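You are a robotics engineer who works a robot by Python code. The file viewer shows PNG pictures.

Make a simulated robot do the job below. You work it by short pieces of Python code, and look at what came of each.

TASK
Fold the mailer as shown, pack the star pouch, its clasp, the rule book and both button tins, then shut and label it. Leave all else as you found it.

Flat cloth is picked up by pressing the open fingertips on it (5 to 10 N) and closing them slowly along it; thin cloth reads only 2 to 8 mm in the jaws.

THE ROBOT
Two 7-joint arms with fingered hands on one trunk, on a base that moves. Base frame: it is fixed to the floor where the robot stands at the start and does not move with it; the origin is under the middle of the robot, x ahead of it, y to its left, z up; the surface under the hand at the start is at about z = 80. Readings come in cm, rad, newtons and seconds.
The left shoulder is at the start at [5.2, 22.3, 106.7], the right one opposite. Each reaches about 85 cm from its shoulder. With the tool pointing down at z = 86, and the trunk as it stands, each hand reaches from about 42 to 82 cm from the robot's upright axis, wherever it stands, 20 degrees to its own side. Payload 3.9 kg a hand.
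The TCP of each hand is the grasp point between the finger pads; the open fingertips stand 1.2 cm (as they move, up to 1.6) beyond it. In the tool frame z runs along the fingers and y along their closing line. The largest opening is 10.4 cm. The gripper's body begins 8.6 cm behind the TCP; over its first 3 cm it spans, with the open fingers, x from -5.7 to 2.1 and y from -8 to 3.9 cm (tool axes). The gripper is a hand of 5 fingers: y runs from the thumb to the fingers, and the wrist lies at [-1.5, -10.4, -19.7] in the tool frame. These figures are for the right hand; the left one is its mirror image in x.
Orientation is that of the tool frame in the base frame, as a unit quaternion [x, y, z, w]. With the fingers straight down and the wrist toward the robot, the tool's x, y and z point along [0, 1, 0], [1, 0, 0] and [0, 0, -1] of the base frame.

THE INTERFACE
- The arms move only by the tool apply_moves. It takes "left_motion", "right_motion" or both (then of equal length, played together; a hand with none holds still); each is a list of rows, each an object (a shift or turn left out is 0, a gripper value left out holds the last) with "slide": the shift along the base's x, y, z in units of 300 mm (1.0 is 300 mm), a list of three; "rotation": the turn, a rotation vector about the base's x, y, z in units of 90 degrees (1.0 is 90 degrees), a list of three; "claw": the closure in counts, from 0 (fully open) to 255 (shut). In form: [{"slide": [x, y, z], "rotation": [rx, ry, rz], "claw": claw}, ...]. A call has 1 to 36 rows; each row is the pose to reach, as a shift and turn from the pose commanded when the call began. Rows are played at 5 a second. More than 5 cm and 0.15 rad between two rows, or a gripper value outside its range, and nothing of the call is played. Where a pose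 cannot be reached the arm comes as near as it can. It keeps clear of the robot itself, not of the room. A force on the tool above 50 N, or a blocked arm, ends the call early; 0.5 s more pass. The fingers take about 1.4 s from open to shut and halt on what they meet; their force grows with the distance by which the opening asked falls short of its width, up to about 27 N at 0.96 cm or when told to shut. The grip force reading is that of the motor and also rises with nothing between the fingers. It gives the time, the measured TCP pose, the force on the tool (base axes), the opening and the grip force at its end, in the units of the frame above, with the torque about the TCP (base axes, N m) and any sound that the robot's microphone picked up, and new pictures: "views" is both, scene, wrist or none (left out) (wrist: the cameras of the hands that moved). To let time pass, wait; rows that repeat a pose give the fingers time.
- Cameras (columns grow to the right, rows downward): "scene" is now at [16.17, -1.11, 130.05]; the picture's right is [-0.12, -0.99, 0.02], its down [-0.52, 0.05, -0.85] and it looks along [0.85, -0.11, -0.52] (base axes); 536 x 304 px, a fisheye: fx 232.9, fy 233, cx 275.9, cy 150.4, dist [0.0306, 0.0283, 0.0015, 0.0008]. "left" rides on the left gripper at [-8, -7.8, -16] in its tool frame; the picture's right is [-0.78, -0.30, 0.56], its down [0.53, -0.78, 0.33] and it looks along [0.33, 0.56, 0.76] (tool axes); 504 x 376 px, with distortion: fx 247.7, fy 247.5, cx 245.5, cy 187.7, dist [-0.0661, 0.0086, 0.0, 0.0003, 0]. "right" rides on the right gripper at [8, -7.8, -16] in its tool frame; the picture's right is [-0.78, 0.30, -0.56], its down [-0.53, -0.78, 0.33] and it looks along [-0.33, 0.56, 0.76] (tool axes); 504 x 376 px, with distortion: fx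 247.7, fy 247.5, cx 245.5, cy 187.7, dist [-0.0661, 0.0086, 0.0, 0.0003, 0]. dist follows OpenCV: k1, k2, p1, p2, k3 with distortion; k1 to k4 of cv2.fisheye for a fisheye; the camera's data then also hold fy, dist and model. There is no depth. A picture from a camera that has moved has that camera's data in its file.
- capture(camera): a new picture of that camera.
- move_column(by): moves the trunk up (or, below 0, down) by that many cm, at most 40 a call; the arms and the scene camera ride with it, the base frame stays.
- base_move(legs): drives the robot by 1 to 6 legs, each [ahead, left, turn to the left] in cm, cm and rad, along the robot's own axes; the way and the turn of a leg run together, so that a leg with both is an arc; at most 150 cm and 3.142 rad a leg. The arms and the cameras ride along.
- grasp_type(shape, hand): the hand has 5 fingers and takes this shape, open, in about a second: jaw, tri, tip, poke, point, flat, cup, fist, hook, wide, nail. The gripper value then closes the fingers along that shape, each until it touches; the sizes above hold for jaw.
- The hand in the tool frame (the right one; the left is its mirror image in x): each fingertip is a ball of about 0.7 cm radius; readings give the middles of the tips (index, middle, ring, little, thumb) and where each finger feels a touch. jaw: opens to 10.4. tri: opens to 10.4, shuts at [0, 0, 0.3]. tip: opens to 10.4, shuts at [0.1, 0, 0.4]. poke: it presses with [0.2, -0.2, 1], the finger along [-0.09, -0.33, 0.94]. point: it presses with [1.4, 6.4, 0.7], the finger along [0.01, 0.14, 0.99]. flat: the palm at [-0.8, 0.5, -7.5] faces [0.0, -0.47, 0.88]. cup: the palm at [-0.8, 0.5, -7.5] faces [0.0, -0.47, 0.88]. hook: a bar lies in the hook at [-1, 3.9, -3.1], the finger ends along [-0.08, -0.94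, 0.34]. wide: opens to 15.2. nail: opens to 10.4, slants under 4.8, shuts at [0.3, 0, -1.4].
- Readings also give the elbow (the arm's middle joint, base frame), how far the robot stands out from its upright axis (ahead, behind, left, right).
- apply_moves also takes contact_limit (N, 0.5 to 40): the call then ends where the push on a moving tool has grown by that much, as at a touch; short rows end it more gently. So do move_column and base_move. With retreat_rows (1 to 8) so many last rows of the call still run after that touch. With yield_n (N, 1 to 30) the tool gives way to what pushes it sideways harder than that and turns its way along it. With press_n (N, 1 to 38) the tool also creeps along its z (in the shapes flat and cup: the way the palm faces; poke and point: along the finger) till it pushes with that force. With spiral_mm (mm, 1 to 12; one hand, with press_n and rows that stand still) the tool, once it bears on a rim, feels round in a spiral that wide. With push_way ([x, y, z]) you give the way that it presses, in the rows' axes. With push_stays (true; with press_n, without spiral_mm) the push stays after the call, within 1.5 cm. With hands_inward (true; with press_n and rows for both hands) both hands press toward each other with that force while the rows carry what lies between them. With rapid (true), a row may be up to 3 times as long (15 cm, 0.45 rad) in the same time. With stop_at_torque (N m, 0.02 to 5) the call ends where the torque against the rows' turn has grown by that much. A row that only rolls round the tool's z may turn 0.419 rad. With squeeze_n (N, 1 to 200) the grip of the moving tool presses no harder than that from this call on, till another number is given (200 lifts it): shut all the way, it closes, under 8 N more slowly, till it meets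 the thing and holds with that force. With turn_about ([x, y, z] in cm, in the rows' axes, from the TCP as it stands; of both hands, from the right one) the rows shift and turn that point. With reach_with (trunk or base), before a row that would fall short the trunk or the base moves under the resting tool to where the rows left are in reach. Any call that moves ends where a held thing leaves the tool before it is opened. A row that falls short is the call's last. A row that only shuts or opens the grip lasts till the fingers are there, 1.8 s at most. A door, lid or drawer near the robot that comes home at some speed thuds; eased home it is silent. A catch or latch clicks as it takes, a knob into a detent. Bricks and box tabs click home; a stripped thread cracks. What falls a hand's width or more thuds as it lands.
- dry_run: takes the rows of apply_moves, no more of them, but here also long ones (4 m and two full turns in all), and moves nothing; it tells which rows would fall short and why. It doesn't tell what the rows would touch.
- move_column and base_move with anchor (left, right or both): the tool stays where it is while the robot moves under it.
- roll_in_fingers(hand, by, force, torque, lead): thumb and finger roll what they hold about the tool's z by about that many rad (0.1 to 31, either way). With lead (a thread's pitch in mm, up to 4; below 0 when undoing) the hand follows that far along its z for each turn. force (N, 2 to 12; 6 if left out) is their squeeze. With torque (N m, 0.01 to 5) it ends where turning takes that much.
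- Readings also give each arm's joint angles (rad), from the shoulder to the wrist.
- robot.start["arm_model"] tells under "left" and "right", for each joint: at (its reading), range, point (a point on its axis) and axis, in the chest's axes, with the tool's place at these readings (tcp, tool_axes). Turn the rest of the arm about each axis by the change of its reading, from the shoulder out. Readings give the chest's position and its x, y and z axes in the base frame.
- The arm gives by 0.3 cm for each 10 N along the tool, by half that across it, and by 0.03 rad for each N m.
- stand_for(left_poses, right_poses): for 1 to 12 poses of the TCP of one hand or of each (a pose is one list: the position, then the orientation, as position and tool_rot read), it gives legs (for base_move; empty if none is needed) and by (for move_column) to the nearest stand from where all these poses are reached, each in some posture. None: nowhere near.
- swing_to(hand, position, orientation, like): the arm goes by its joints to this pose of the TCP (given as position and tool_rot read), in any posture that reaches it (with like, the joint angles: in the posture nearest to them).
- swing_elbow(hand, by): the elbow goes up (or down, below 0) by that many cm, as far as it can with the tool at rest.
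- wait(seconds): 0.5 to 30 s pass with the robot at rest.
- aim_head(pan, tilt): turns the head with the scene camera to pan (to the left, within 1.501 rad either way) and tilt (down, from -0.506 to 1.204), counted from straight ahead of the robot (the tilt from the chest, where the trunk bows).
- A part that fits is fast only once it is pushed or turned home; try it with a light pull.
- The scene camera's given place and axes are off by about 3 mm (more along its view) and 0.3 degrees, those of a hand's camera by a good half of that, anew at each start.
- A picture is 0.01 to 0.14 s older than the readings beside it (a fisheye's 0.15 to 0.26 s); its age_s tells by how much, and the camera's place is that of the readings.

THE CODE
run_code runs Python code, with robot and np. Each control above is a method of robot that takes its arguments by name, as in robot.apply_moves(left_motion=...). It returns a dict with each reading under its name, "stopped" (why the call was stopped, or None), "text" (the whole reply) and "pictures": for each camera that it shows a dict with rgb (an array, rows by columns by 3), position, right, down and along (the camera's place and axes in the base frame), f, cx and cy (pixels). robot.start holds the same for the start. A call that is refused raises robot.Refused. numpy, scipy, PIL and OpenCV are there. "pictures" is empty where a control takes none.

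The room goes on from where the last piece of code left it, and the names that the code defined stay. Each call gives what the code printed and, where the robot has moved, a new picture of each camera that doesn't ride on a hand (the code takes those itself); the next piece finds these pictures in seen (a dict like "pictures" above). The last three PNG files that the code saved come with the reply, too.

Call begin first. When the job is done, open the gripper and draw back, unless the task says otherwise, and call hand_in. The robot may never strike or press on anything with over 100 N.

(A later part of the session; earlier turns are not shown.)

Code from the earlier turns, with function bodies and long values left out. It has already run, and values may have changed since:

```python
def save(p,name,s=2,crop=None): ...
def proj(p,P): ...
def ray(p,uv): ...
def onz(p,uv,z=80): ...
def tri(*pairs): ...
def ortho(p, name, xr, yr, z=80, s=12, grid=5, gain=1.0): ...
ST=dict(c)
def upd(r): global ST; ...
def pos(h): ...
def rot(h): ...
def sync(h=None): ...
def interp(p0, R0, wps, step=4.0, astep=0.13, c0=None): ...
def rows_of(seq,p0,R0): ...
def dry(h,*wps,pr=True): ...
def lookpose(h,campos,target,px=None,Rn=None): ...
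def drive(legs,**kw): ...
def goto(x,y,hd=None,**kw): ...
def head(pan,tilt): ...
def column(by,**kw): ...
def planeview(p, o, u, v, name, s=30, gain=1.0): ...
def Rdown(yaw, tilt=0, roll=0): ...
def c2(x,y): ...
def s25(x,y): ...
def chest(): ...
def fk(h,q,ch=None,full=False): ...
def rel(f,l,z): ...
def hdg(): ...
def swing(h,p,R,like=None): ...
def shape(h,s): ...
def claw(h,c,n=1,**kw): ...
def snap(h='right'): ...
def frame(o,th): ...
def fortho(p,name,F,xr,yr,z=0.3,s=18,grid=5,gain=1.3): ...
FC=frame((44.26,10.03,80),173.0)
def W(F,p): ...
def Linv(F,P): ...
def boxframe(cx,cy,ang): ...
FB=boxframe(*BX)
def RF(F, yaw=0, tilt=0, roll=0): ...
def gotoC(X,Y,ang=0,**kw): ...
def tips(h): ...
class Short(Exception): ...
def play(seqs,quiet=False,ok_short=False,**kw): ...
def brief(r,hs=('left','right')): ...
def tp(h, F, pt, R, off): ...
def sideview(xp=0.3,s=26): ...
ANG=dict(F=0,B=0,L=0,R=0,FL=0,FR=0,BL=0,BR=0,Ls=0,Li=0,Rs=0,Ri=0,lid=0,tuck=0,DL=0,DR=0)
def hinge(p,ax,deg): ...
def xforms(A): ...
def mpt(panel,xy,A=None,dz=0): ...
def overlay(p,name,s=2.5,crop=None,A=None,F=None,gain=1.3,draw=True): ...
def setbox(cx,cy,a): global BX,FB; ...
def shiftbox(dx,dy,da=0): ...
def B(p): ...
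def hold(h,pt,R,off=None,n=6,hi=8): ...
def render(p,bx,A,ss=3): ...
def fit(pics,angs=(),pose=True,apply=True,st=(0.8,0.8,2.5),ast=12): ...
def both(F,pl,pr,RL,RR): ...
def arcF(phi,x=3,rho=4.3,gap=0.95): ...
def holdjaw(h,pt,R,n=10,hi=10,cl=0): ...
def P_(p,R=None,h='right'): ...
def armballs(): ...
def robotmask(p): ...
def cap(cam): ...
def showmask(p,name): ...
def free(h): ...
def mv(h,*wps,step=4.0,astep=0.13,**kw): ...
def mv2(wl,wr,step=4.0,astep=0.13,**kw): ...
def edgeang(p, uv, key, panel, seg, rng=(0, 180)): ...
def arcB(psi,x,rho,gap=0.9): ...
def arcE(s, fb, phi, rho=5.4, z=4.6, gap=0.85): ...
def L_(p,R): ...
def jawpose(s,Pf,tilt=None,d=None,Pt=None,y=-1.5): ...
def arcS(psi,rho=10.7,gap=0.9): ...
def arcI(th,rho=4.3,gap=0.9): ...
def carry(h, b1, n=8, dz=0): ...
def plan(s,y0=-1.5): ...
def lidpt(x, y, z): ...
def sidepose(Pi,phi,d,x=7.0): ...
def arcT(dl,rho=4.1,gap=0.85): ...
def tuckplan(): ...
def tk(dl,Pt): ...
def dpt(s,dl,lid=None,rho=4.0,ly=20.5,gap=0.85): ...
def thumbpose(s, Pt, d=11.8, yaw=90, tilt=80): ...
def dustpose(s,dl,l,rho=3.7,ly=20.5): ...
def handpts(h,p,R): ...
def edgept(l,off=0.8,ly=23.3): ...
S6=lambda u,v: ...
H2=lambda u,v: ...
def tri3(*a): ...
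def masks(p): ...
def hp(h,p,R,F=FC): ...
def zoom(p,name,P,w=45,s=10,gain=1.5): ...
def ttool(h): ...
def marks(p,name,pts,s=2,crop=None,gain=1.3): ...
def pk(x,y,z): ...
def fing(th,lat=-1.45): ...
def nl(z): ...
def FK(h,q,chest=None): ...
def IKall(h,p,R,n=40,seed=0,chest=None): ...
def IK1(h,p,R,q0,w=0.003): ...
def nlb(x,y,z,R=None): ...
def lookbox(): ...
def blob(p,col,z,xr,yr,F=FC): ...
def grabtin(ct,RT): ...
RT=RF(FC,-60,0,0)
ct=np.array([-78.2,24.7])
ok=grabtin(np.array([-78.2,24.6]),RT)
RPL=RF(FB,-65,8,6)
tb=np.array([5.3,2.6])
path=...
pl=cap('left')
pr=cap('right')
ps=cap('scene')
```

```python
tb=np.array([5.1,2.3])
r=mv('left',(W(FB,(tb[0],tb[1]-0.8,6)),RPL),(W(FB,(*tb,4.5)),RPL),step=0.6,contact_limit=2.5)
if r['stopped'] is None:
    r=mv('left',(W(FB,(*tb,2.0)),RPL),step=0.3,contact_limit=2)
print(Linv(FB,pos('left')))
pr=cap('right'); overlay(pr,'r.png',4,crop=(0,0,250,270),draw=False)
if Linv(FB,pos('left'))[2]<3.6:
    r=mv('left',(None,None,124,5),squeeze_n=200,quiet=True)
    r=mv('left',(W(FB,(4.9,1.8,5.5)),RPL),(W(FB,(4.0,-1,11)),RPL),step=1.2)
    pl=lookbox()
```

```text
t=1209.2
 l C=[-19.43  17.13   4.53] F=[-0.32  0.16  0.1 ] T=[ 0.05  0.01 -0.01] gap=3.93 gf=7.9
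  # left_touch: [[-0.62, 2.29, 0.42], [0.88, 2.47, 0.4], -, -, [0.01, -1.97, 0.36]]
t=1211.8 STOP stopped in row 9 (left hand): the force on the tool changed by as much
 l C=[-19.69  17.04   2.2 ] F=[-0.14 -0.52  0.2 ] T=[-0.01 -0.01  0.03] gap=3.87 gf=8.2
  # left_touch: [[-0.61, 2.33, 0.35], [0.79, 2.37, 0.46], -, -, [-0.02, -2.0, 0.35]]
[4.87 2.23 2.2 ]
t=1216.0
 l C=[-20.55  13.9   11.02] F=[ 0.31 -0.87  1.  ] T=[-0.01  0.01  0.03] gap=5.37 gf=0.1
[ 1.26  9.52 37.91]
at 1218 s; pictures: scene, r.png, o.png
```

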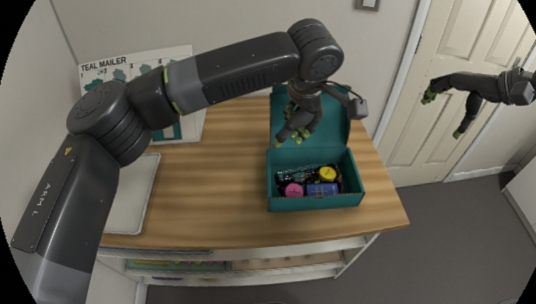

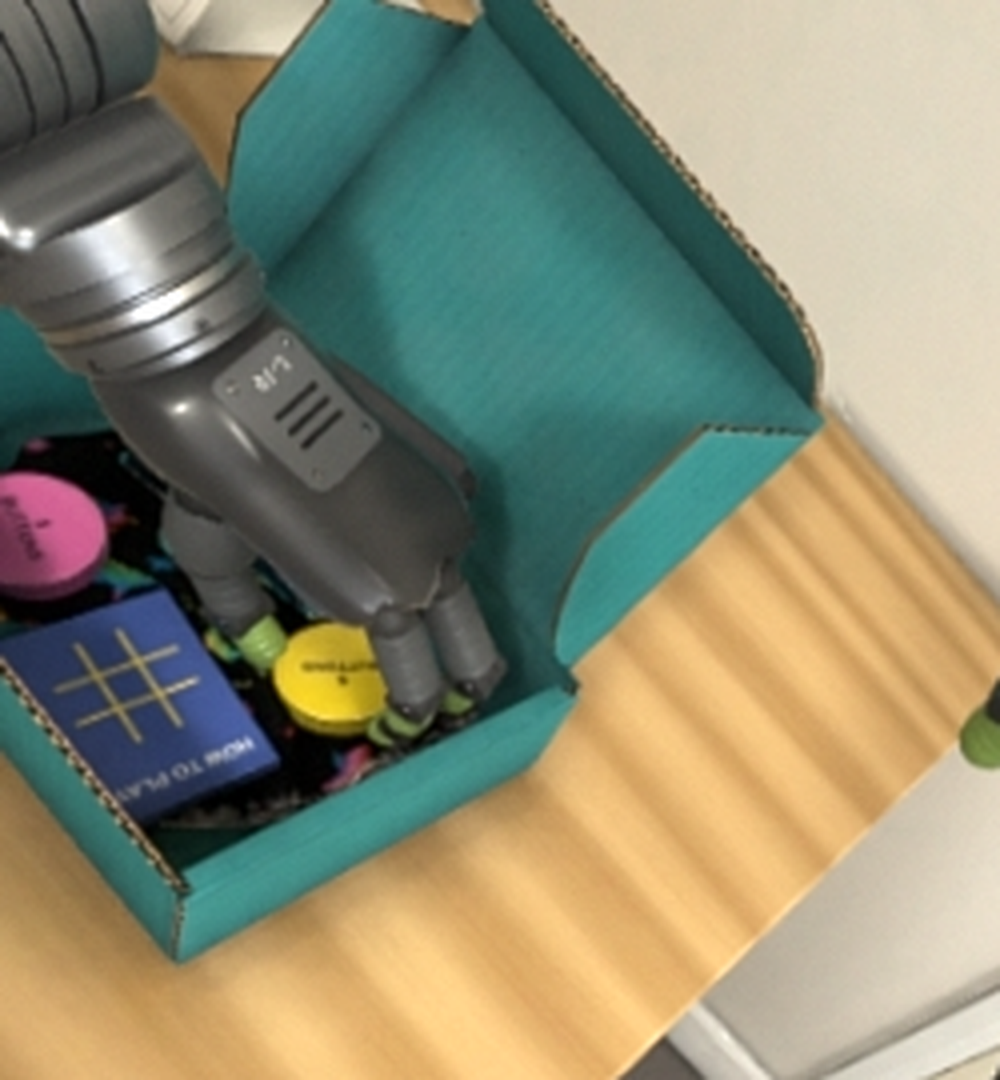

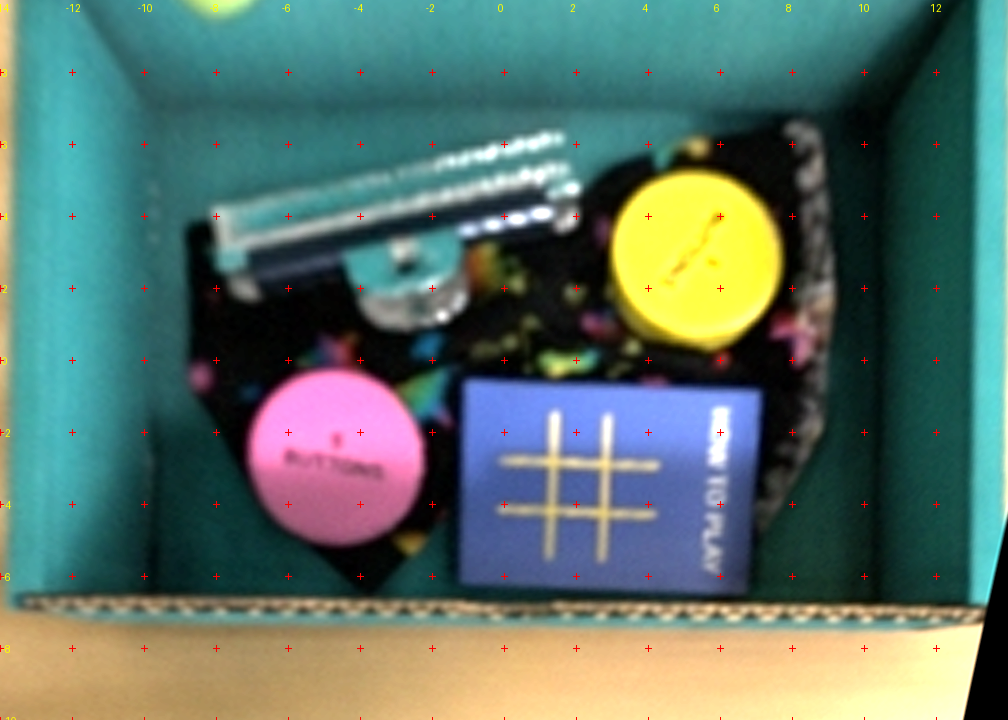

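```python
p,R=lookpose('left',W(FB,(2,-1,27)),W(FB,(2,-3,0)),Rn=RF(FB,-90,0,0),px=(340,150))
H=handpts('left',p,R); print(H)
```

```text
[[ 5.47  5.67  5.75]
 [ 5.82  9.06  5.85]
 [ 6.6  10.59  7.59]
 [-4.62  6.79 11.99]
 [ 8.   12.09  9.18]
 [ 7.73  3.9   9.42]
 [ 8.6  12.12 14.2 ]
 [ 8.34  4.33 14.43]
 [-0.   12.66 22.94]
 [-0.26  4.87 23.17]
 [ 2.02  8.63 31.23]
 [ 2.   -1.   27.  ]]
at 1218 s; pictures: none, as the robot has not moved
```

```python
r=mv('left',(W(FB,(-12,-6,22)),RF(FB,-60,10,0)),(W(FC,(-62,10,18)),RF(FC,-60,15,0),60),step=3,quiet=True)
gotoC(-24,-33); sync('left'); sync('right')
print(Linv(FC,pos('left')),Linv(FC,pos('right')),ST['right_joint angles'],ST['left_joint angles'],ST['right_shape'])
shape('left','jaw')
p,R=lookpose('right',W(FB,(17,-4,26)),W(FB,(2,-3,1)),Rn=RF(FB,50,10,0))
H=handpts('right',p,R); print(H); dry('right',(p,R))
```

```text
base [71.97, 39.67, -1.698] None
[-46.42   9.38  18.1 ] [15.81  9.89 25.98] [1.326, 1.609, -0.735, 1.981, 1.726, -1.175, 0.073] [1.15, 1.34, -0.791, 2.086, 1.916, -0.995, -0.398] jaw
left jaw [[-0.63, 5.82, 0.29], [1.04, 5.88, 0.41], [2.66, 5.26, 0.18], [4.4, 4.86, -1.55], [-0.02, -5.83, 0.16]] 10.35 [89.37, -4.91, 97.96] None
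[[ 8.55  4.43  6.88]
 [10.1   7.42  6.38]
 [11.09  9.04  7.91]
 [19.25 -0.6   8.31]
 [11.56 11.    9.56]
 [ 7.6   4.07 11.43]
 [13.36 11.13 14.28]
 [ 9.59  4.53 16.06]
 [23.79  6.34 18.65]
 [20.02 -0.25 20.43]
 [23.88  3.77 27.73]
 [17.   -4.   26.  ]]
right 4 rows: every row is in reach
right fingertips at the last pose, as now bent (base frame): [[57.1, -10.3, 87.0], [56.1, -11.6, 86.6], [55.0, -12.9, 86.5], [54.1, -14.5, 87.7], [49.0, -4.8, 88.1]]
at 1224 s; pictures: scene
```

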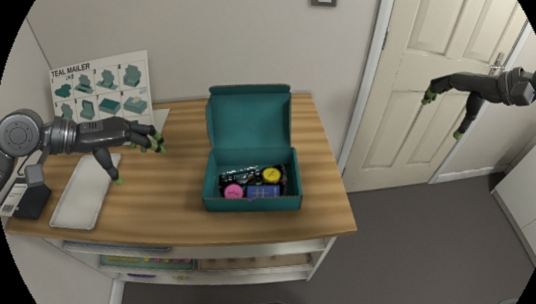

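```python
p,R=W(FB,(19,3,17)),RF(FB,88,5,0)
H=handpts('right',p,R); print(H); dry('right',(p,R))
r=mv('right',(W(FB,(30,0,20)),RF(FB,60,10,0),150),(p,R),step=3,quiet=True)
pl=cap('left'); pr=cap('right'); ps=cap('scene'); fit([pl,pr,ps],['lid','tuck'],pose=True,st=(0.3,0.3,1),ast=3)
overlay(pr,'r.png',2,gain=1.6); overlay(pl,'l.png',2,gain=1.4); fortho(pr,'o.png',FB,(-14,14),(-10,10),1.3,36,2,gain=2.2)
```

```text
[[13.08  2.61 17.22]
 [13.12  6.01 17.52]
 [13.64  7.49 19.39]
 [24.96  2.79 16.28]
 [13.58  8.99 21.51]
 [13.29  0.8  21.51]
 [16.07  8.81 25.91]
 [15.79  1.01 25.91]
 [28.17  8.38 27.86]
 [27.9   0.59 27.86]
 [31.12  4.08 35.72]
 [27.88 -5.31 32.26]]
right 3 rows: every row is in reach
right fingertips at the last pose, as now bent (base frame): [[52.8, -8.2, 97.1], [52.4, -9.9, 97.1], [52.1, -11.5, 97.4], [51.7, -13.0, 99.0], [43.1, -6.9, 96.3]]
fit [-24.37  15.42  -2.11] {'lid': np.float64(-23.5), 'tuck': np.float64(68.4)} cost 5221 -> 4141
at 1227 s; pictures: scene, r.png, l.png, o.png
```

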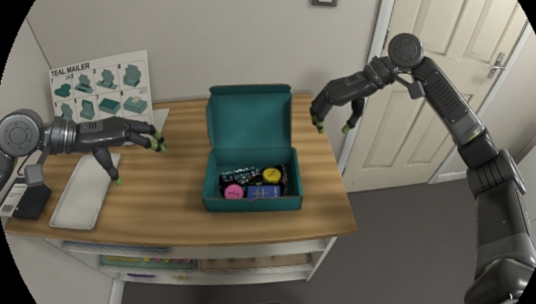

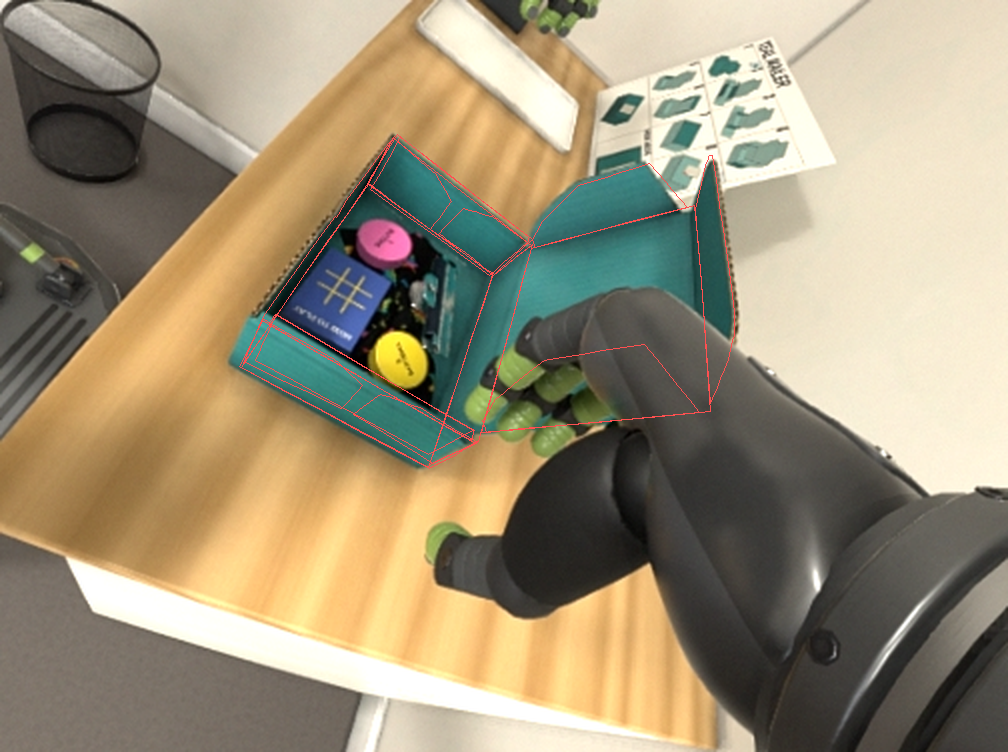

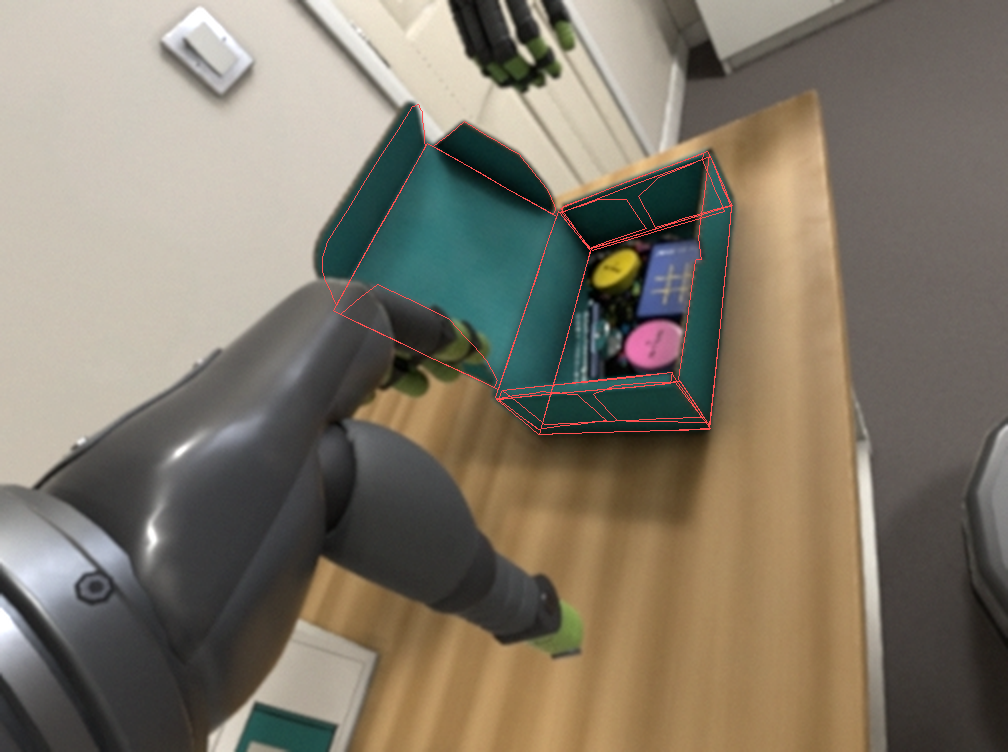

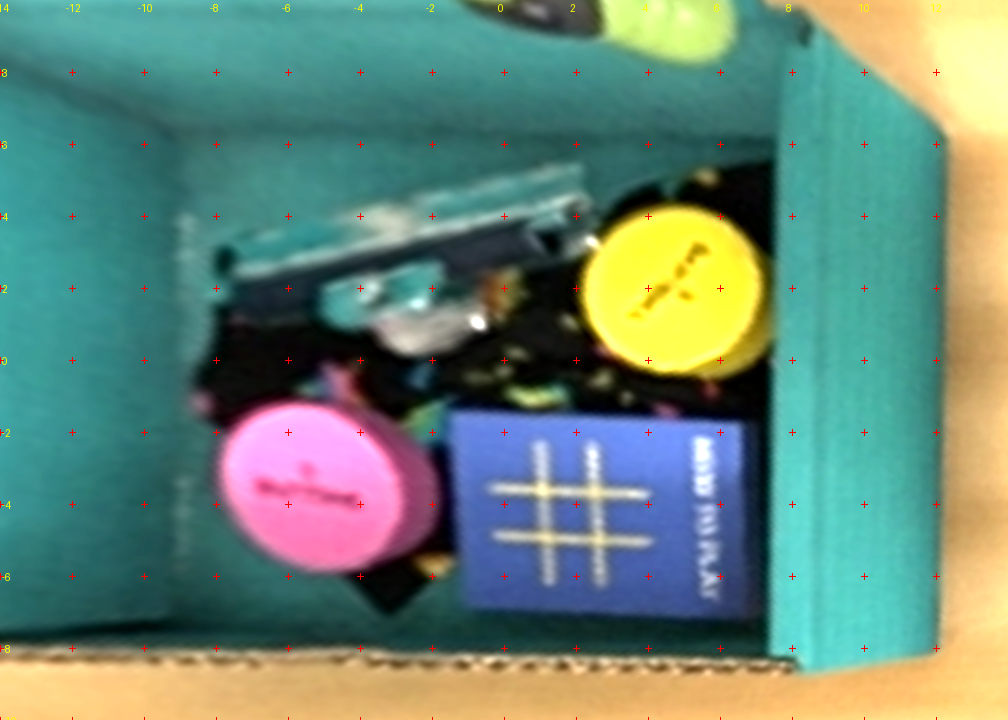

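```python
setbox(-24.5,15.2,-2.15); ANG.update(lid=-23,tuck=67)
RS=RF(FB,-90,25,0)
r=mv('left',(W(FB,(-18,-4,13)),RS,130),step=2.5,quiet=True)
r=mv('left',(None,None,130,3),quiet=True)
off=ttool('left')[:2].mean(0); print(off)
def sp(z,x=-10.95): return tp('left',FB,(x,-2.8,z),RS,off)
r=mv('left',sp(9.0),step=1.5,quiet=True)
pl=cap('left'); pr=cap('right'); overlay(pl,'l.png',4,crop=(130,100,400,330),gain=1.5)
r=mv('left',sp(6.6),step=0.25,contact_limit=2.5)
print(Linv(FB,tips('left')),ttool('left')[:2])
pl=cap('left'); overlay(pl,'l1.png',4,crop=(130,100,400,330),gain=1.5); pr=cap('right'); overlay(pr,'r.png',6,crop=(140,20,300,170),gain=1.4)
```

```text
[0.25 3.23 0.35]
t=1233.9 STOP stopped in row 10 (left hand): the force on the tool changed by as muc
 l C=[-38.62  12.69   6.1 ] F=[0.62 0.68 1.9 ] T=[-0.01 -0.03  0.03] gap=5.11 gf=0.0
  # left_touch: [[-0.58, 3.02, 1.12], [1.21, 3.13, 1.14], -, -, -]
[[-10.85  -3.64   7.16]
 [-11.02  -1.93   7.13]
 [-11.    -0.37   7.49]
 [-11.34   1.16   8.77]
 [-16.88  -3.07   4.46]] [[-0.6   3.32  0.37]
 [ 1.11  3.15  0.33]]
at 1234 s; pictures: scene, l.png, l1.png, r.png
```

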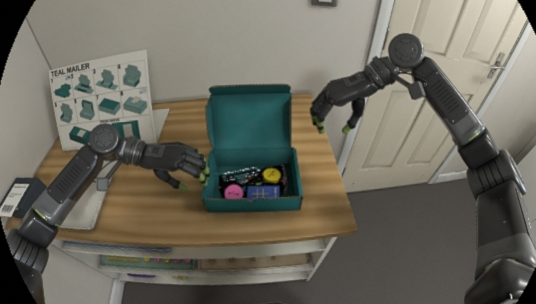

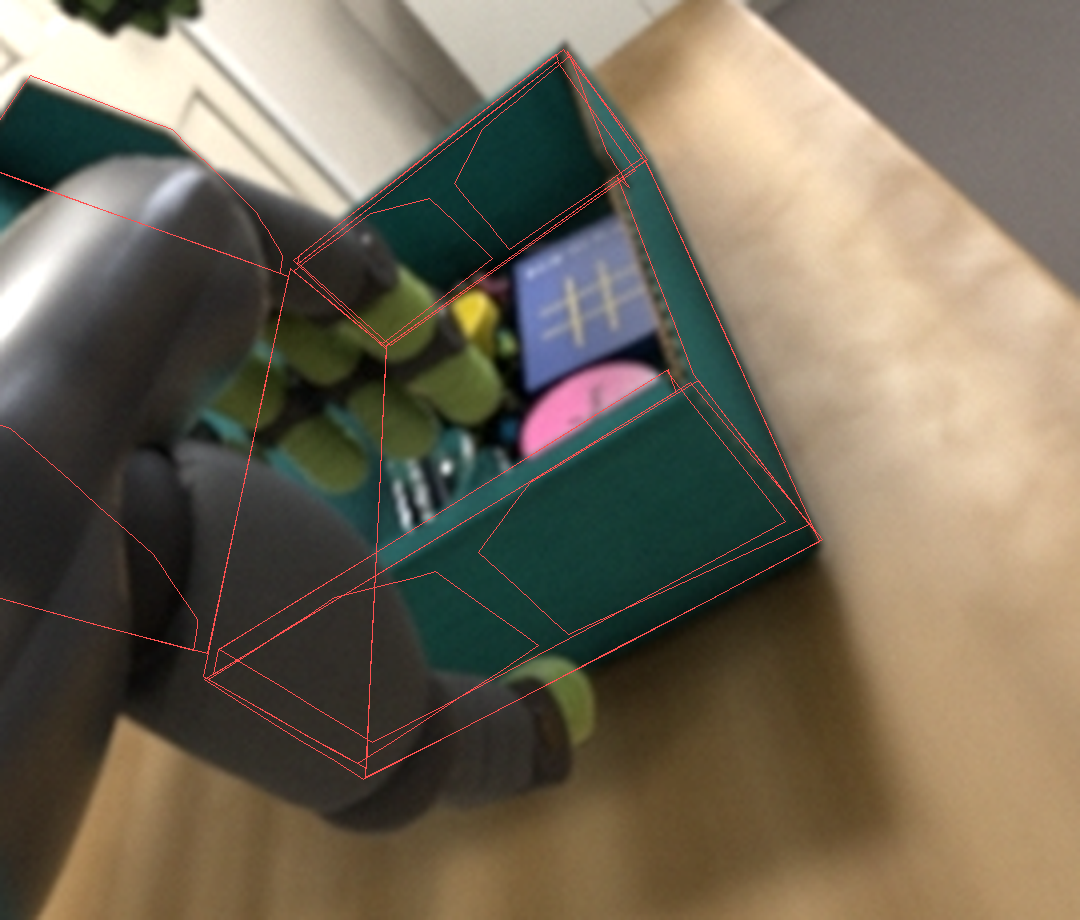

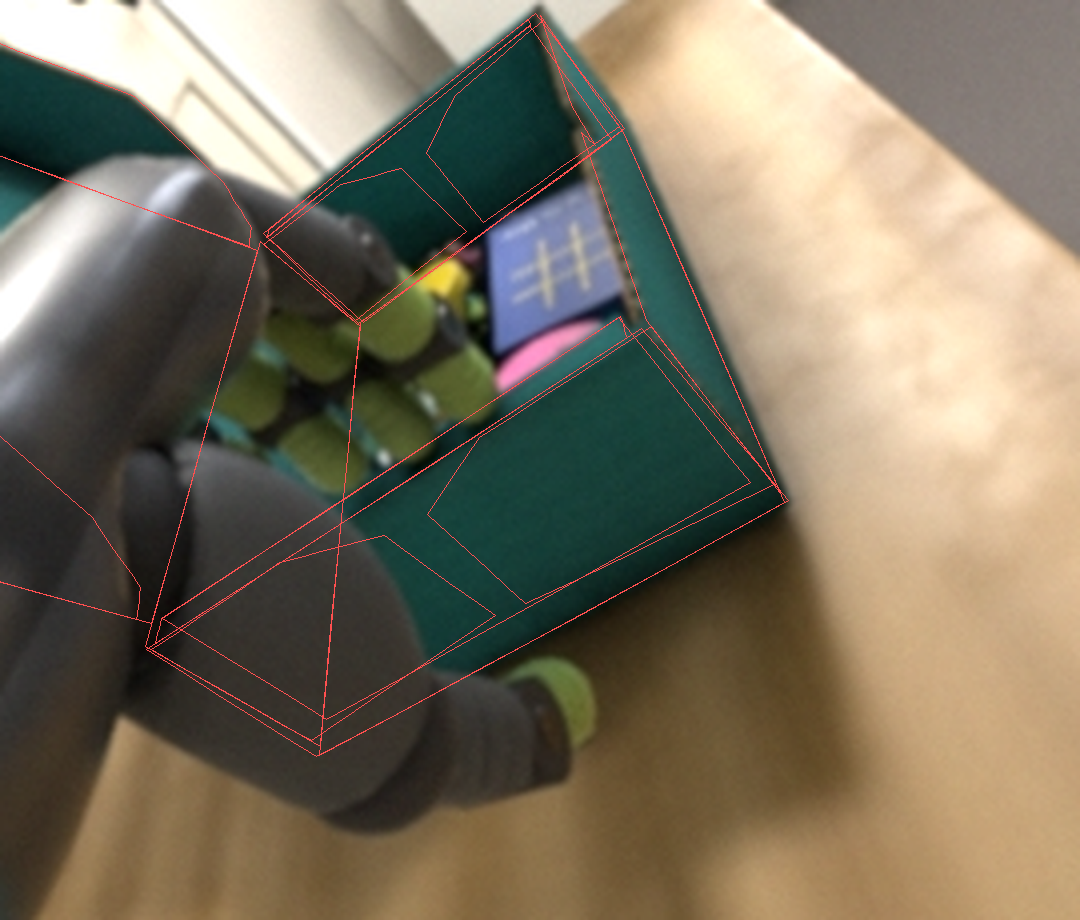

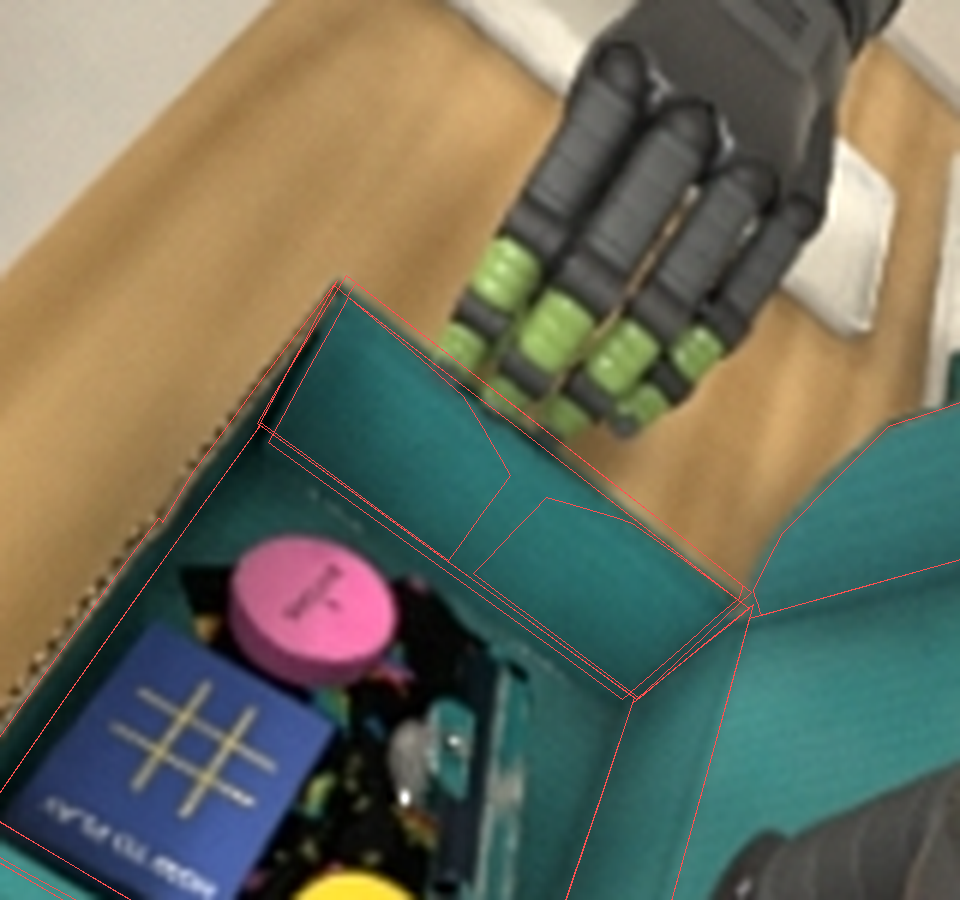

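```python
r=mv('left',(None,None,None,8),press_n=8,push_way=[0,0,-1],push_stays=True)
print(Linv(FB,tips('left'))[:2])
def lidP(l,along=2.0,gap=0.85,x=0.0):
    A=dict(ANG); A['lid']=l; return mpt('lid',(x,28-along),A,dz=-gap)
def lidpose(l,tilt,d=11.8,along=2.0,gap=0.85,x=0.5):
    R=RF(FB,0,tilt,0); return (W(FB,lidP(l,along,gap,x))-R.apply([-0.25,d/2,0.38]),R,float(np.clip((11.8-d)/10.3*255,0,255)))
def tl(l): return -15+(l+23)*29/88
st=lidpose(-23,-15,gap=2.2)
pre=[(W(FB,(16,3,30)),RF(FB,40,0,0),0),(st[0]+[0,0,11],st[1],0),st]
arc=[lidpose(l,tl(l)) for l in range(-23,62,7)]
dry('right',*pre,*arc)
print(handpts('right',*st[:2])); print(mpt('tuck',(0,33.3)),mpt('tuck',(0,28)))
for w in (st,arc[6],arc[-1]):
    q,e=IK1('right',w[0],w[1],ST['right_joint angles']); print(q.round(2),e)
```

```text
t=1235.7
 l C=[-38.66  12.67   5.83] F=[-0.36 -0.35  8.3 ] T=[ 0.08 -0.26 -0.02] gap=5.18 gf=0.1
  # left_mean force: [0.12, 0.28, 6.42]
  # left_still pressing with: 8
  # left_touch: [[-0.54, 3.06, 1.02], [1.07, 3.14, 1.07], -, -, -]
  # right_mean force: [0.33, -0.16, -0.2]
[[-10.9   -3.65   6.93]
 [-11.07  -1.94   6.89]]
right 19 rows: every row is in reach
right fingertips at the last pose, as now bent (base frame): [[67.9, -3.0, 92.9], [66.2, -2.8, 92.9], [64.6, -2.4, 93.2], [63.1, -2.1, 94.5], [68.2, 2.7, 91.8]]
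[[-0.35 15.28 16.65]
 [ 3.05 15.46 16.91]
 [ 4.55 15.66 18.82]
 [ 0.25  3.81 19.82]
 [ 6.05 16.49 20.78]
 [-2.15 16.49 20.78]
 [ 5.95 15.66 25.76]
 [-1.85 15.66 25.76]
 [ 5.95  4.94 31.74]
 [-1.85  4.94 31.74]
 [ 1.75  4.72 40.19]
 [-7.75  6.27 35.94]]
[ 0.   10.72 23.36] [ 0.   14.18 19.34]
[ 1.69  0.14 -1.21  1.2   1.1  -1.71  1.  ] 2.163787779446101e-05
[ 1.63  0.27 -1.2   1.86  0.96 -1.89  1.4 ] 4.044302641962456e-05
[ 1.57  0.25 -1.46  2.26  0.68 -2.01  1.78] 5.6582633446588736e-05
at 1236 s; pictures: scene
```

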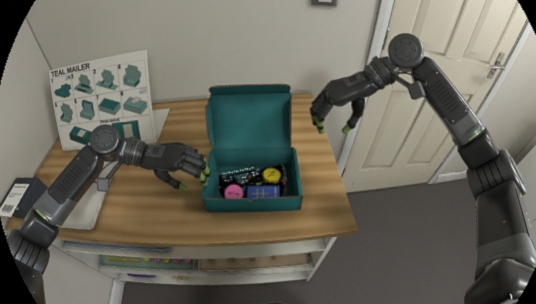

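```python
dy=FB[1]@np.array([0,0.7,0])
r=mv('right',(W(FB,(20,2,28)),None,0),pre[0],(st[0]+[0,0,11]+dy,st[1],0),step=3,quiet=True)
r=mv('right',(st[0]+dy*0.7,st[1]),step=1.2,contact_limit=3)
pr=cap('right'); overlay(pr,'r0.png',2)
arc1=[lidpose(l,tl(l)) for l in range(-23,21,7)]
r=mv('right',*arc1,step=0.8,astep=0.06)
ANG['lid']=19
pl=cap('left'); pr=cap('right'); ps=cap('scene'); fit([pl,pr],['lid'],pose=True,st=(0.3,0.3,1),ast=3,apply=False)
overlay(pr,'r.png',2,gain=1.5); overlay(pl,'l.png',2,gain=1.4)
```

```text
t=1246.0
 r C=[-23.75  25.33  18.52] F=[0.68 0.18 0.6 ] T=[-0.05  0.02 -0.02] gap=10.34 gf=0.1
  # left_still pressing with: 8
  # left_touch: [-, [1.07, 3.09, 0.97], -, -, -]
  # right_touch: [[0.75, 4.06, -1.64], -, -, -, -]
t=1249.7
 r C=[-24.07  14.51  19.15] F=[-0.51  0.84  0.3 ] T=[ 0.07 -0.    0.04] gap=10.15 gf=0.1
  # left_still pressing with: 8
  # left_touch: [[-0.54, 3.08, 0.98], [1.17, 2.96, 1.05], -, -, -]
  # right_touch: [[0.62, 4.61, 0.74], -, -, -, -]
fit [-24.89  15.58  -3.02] {'lid': np.float64(23.1)} cost 5346 -> 3542
at 1250 s; pictures: scene, r0.png, r.png, l.png
```

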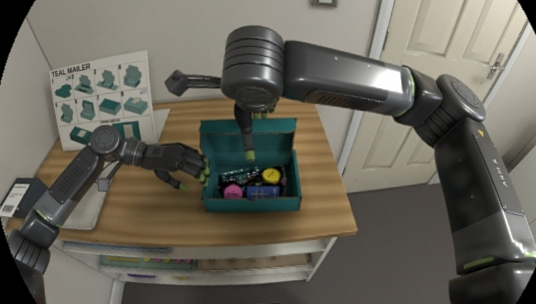

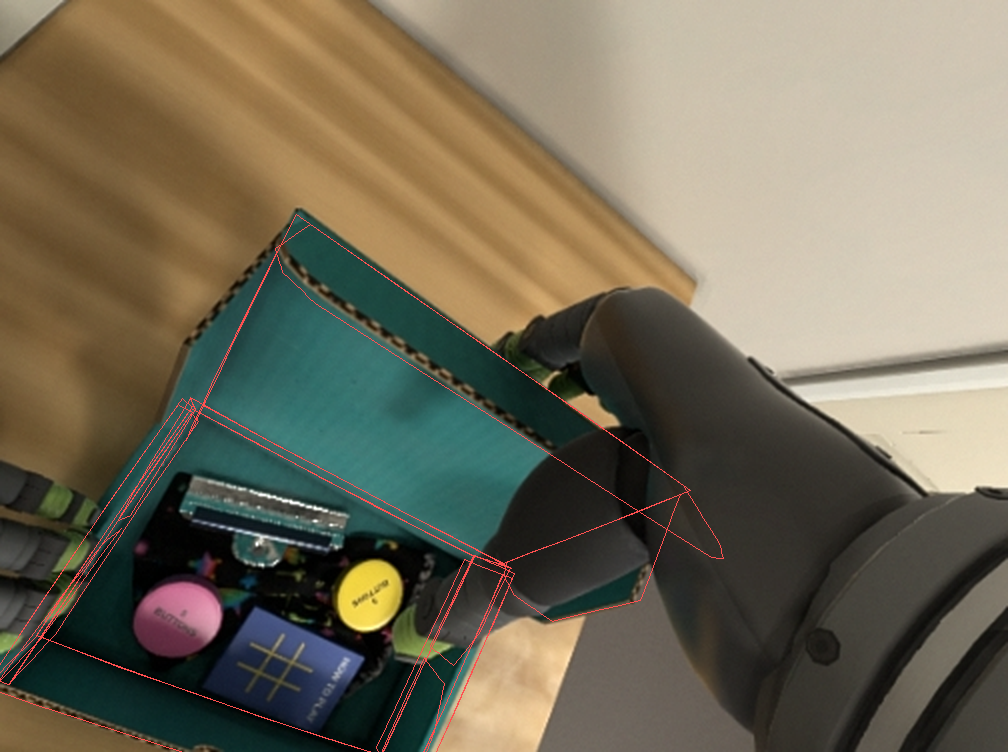

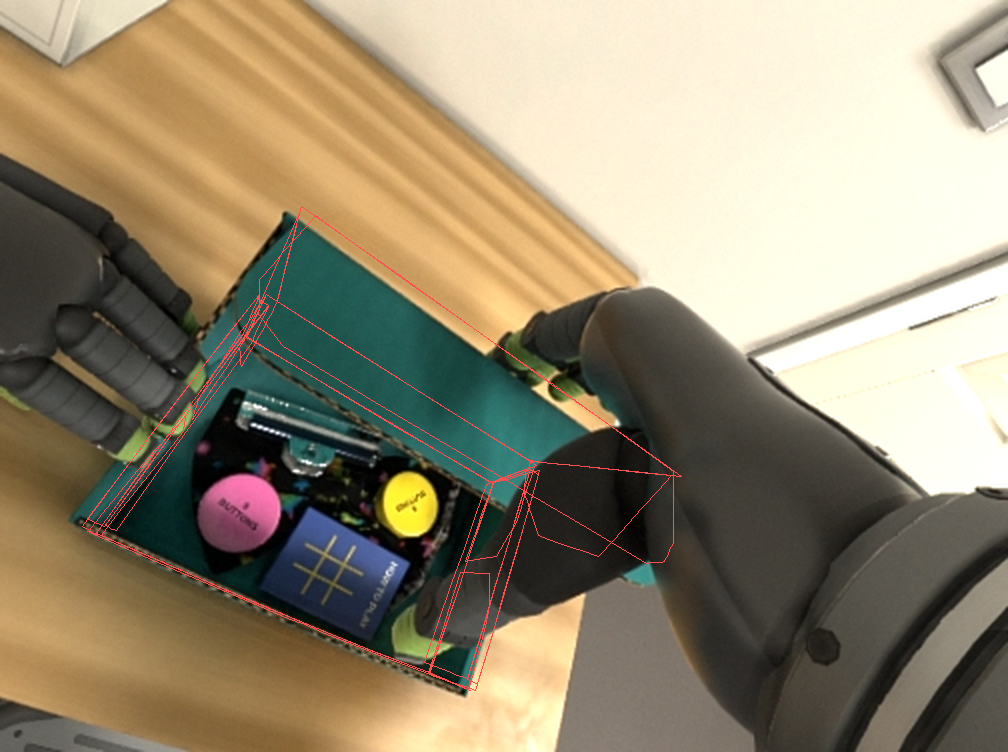

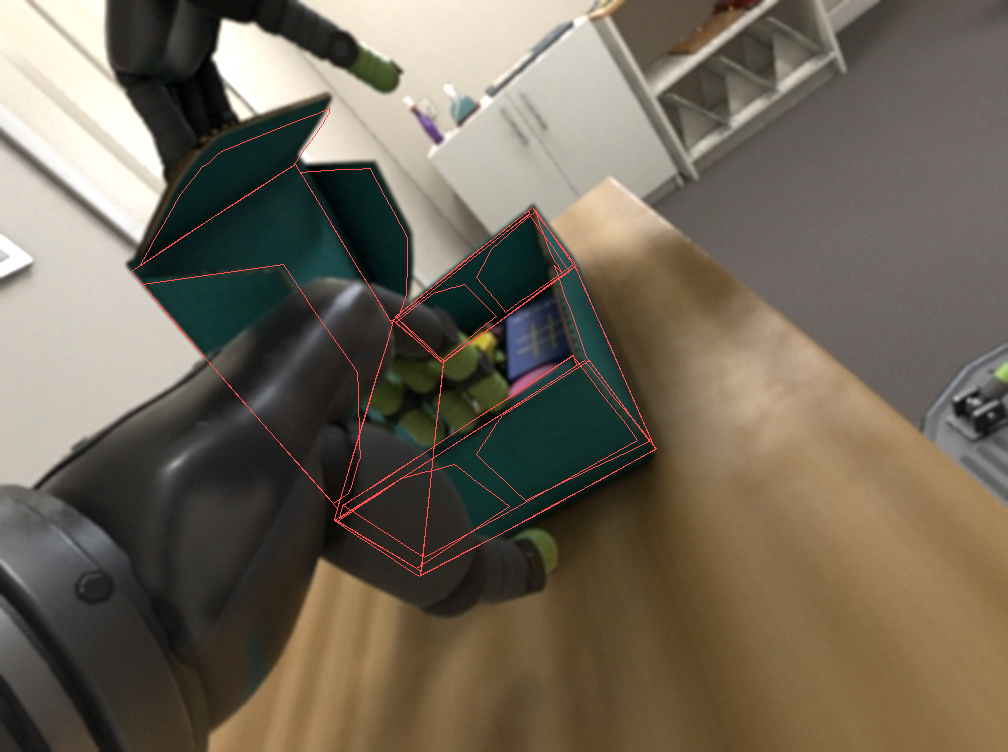

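```python
for a in (80,85,90,95,100):
    A=dict(ANG); A['DL']=a; A['DR']=a
    print(a,[(proj(pr,W(FB,mpt('DL',c_,A)))*2).round(0).tolist() for c_ in ((-10.25,27.4),(-15.4,25.6),(-15.4,20))],[(proj(ps,W(FB,mpt(k,c_,A)))).round(1).tolist() for k,c_ in (('DL',(-15.4,25.6)),('DR',(15.4,25.6)))])
overlay(pr,'r.png',6,crop=(50,80,200,230),gain=1.7); overlay(ps,'s.png',8,crop=(185,100,315,220),gain=1.7); overlay(ps,'s2.png',8,crop=(185,100,315,220),gain=2,draw=False)
```

```text
80 [[299.0, 212.0], [193.0, 321.0], [205.0, 345.0]] [[198.8, 144.9], [304.0, 140.9]]
85 [[299.0, 212.0], [204.0, 329.0], [213.0, 351.0]] [[200.8, 145.1], [302.0, 141.2]]
90 [[299.0, 212.0], [215.0, 336.0], [222.0, 357.0]] [[202.9, 145.1], [299.9, 141.4]]
95 [[299.0, 212.0], [227.0, 343.0], [231.0, 361.0]] [[204.9, 144.9], [297.8, 141.4]]
100 [[299.0, 212.0], [239.0, 348.0], [240.0, 365.0]] [[207.0, 144.6], [295.6, 141.2]]
at 1250 s; pictures: r.png, s.png, s2.png
```

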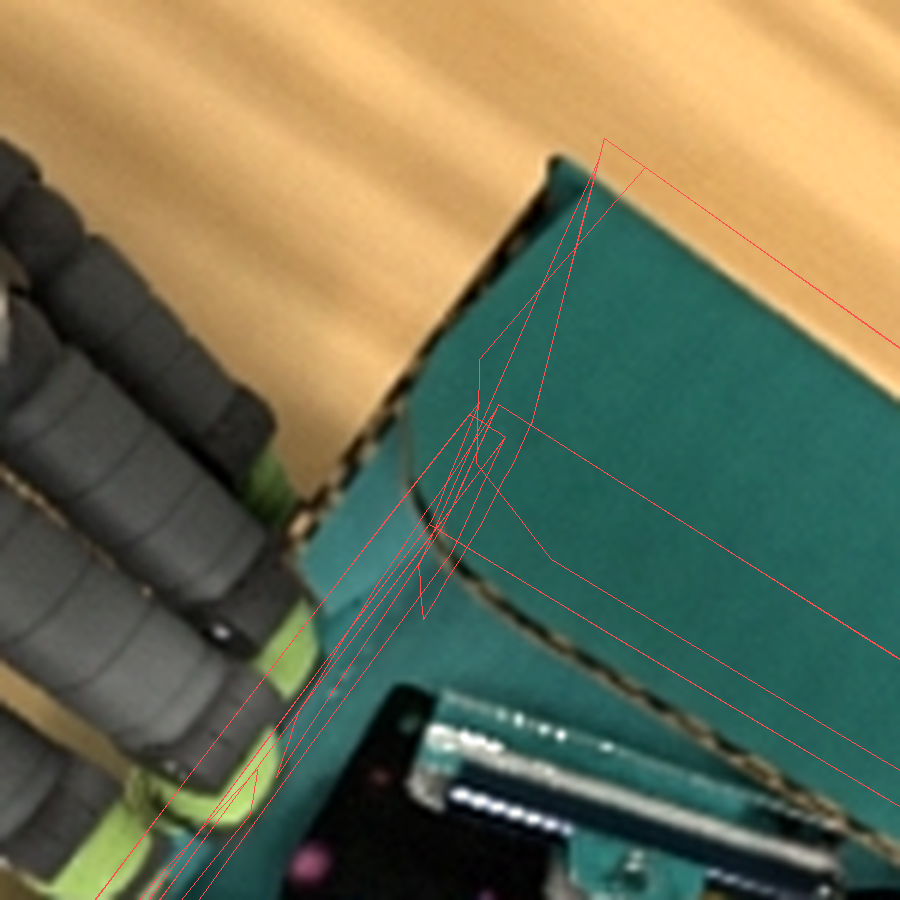

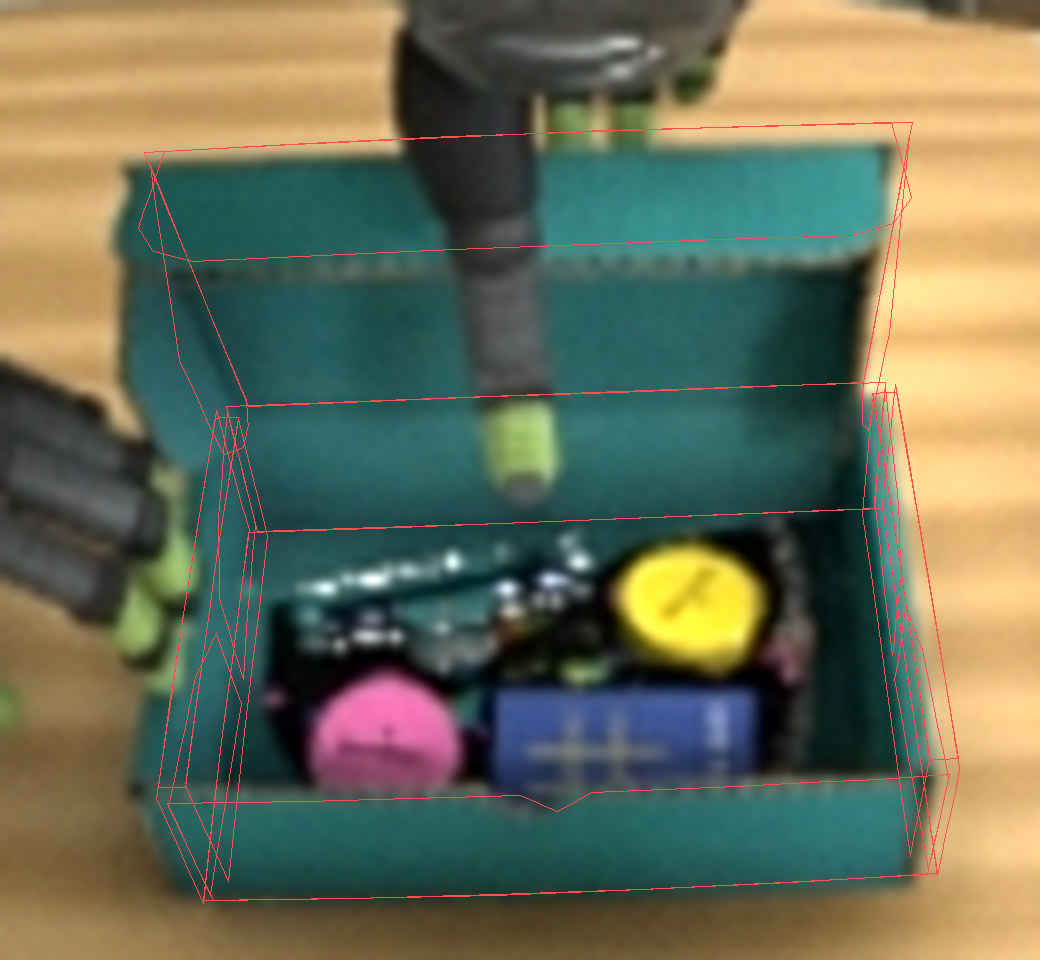

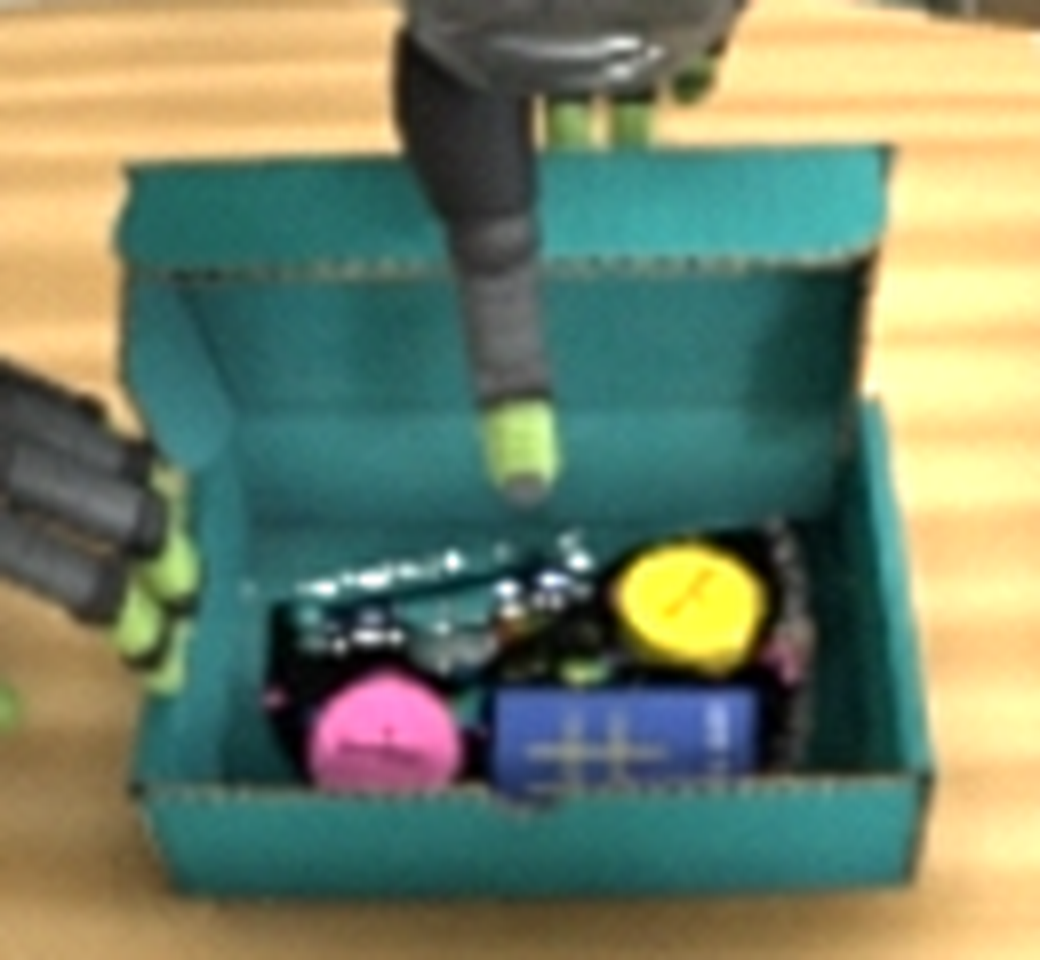

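```python
ANG['DL']=88
for l in (25,31,37):
    r=mv('right',lidpose(l,tl(l)),(None,None,None,3),step=0.5,astep=0.05,quiet=True); print(l,np.array(r['right_mean force'])@FB[1],np.array(r['left_mean force'])@FB[1])
ANG['lid']=40
pl=cap('left'); pr=cap('right'); ps=cap('scene')
overlay(pr,'r.png',5,crop=(20,80,220,280),gain=1.7,draw=False); overlay(ps,'s2.png',8,crop=(185,100,315,220),gain=2,draw=False); overlay(pl,'l.png',2,gain=1.6)
```

```text
25 [-0.31  1.11  0.35] [-1.19 -0.51  8.03]
31 [0.86 1.56 0.67] [-1.24  0.56  7.61]
37 [0.46 0.92 0.93] [0.07 0.52 7.51]
at 1255 s; pictures: scene, r.png, s2.png, l.png
```

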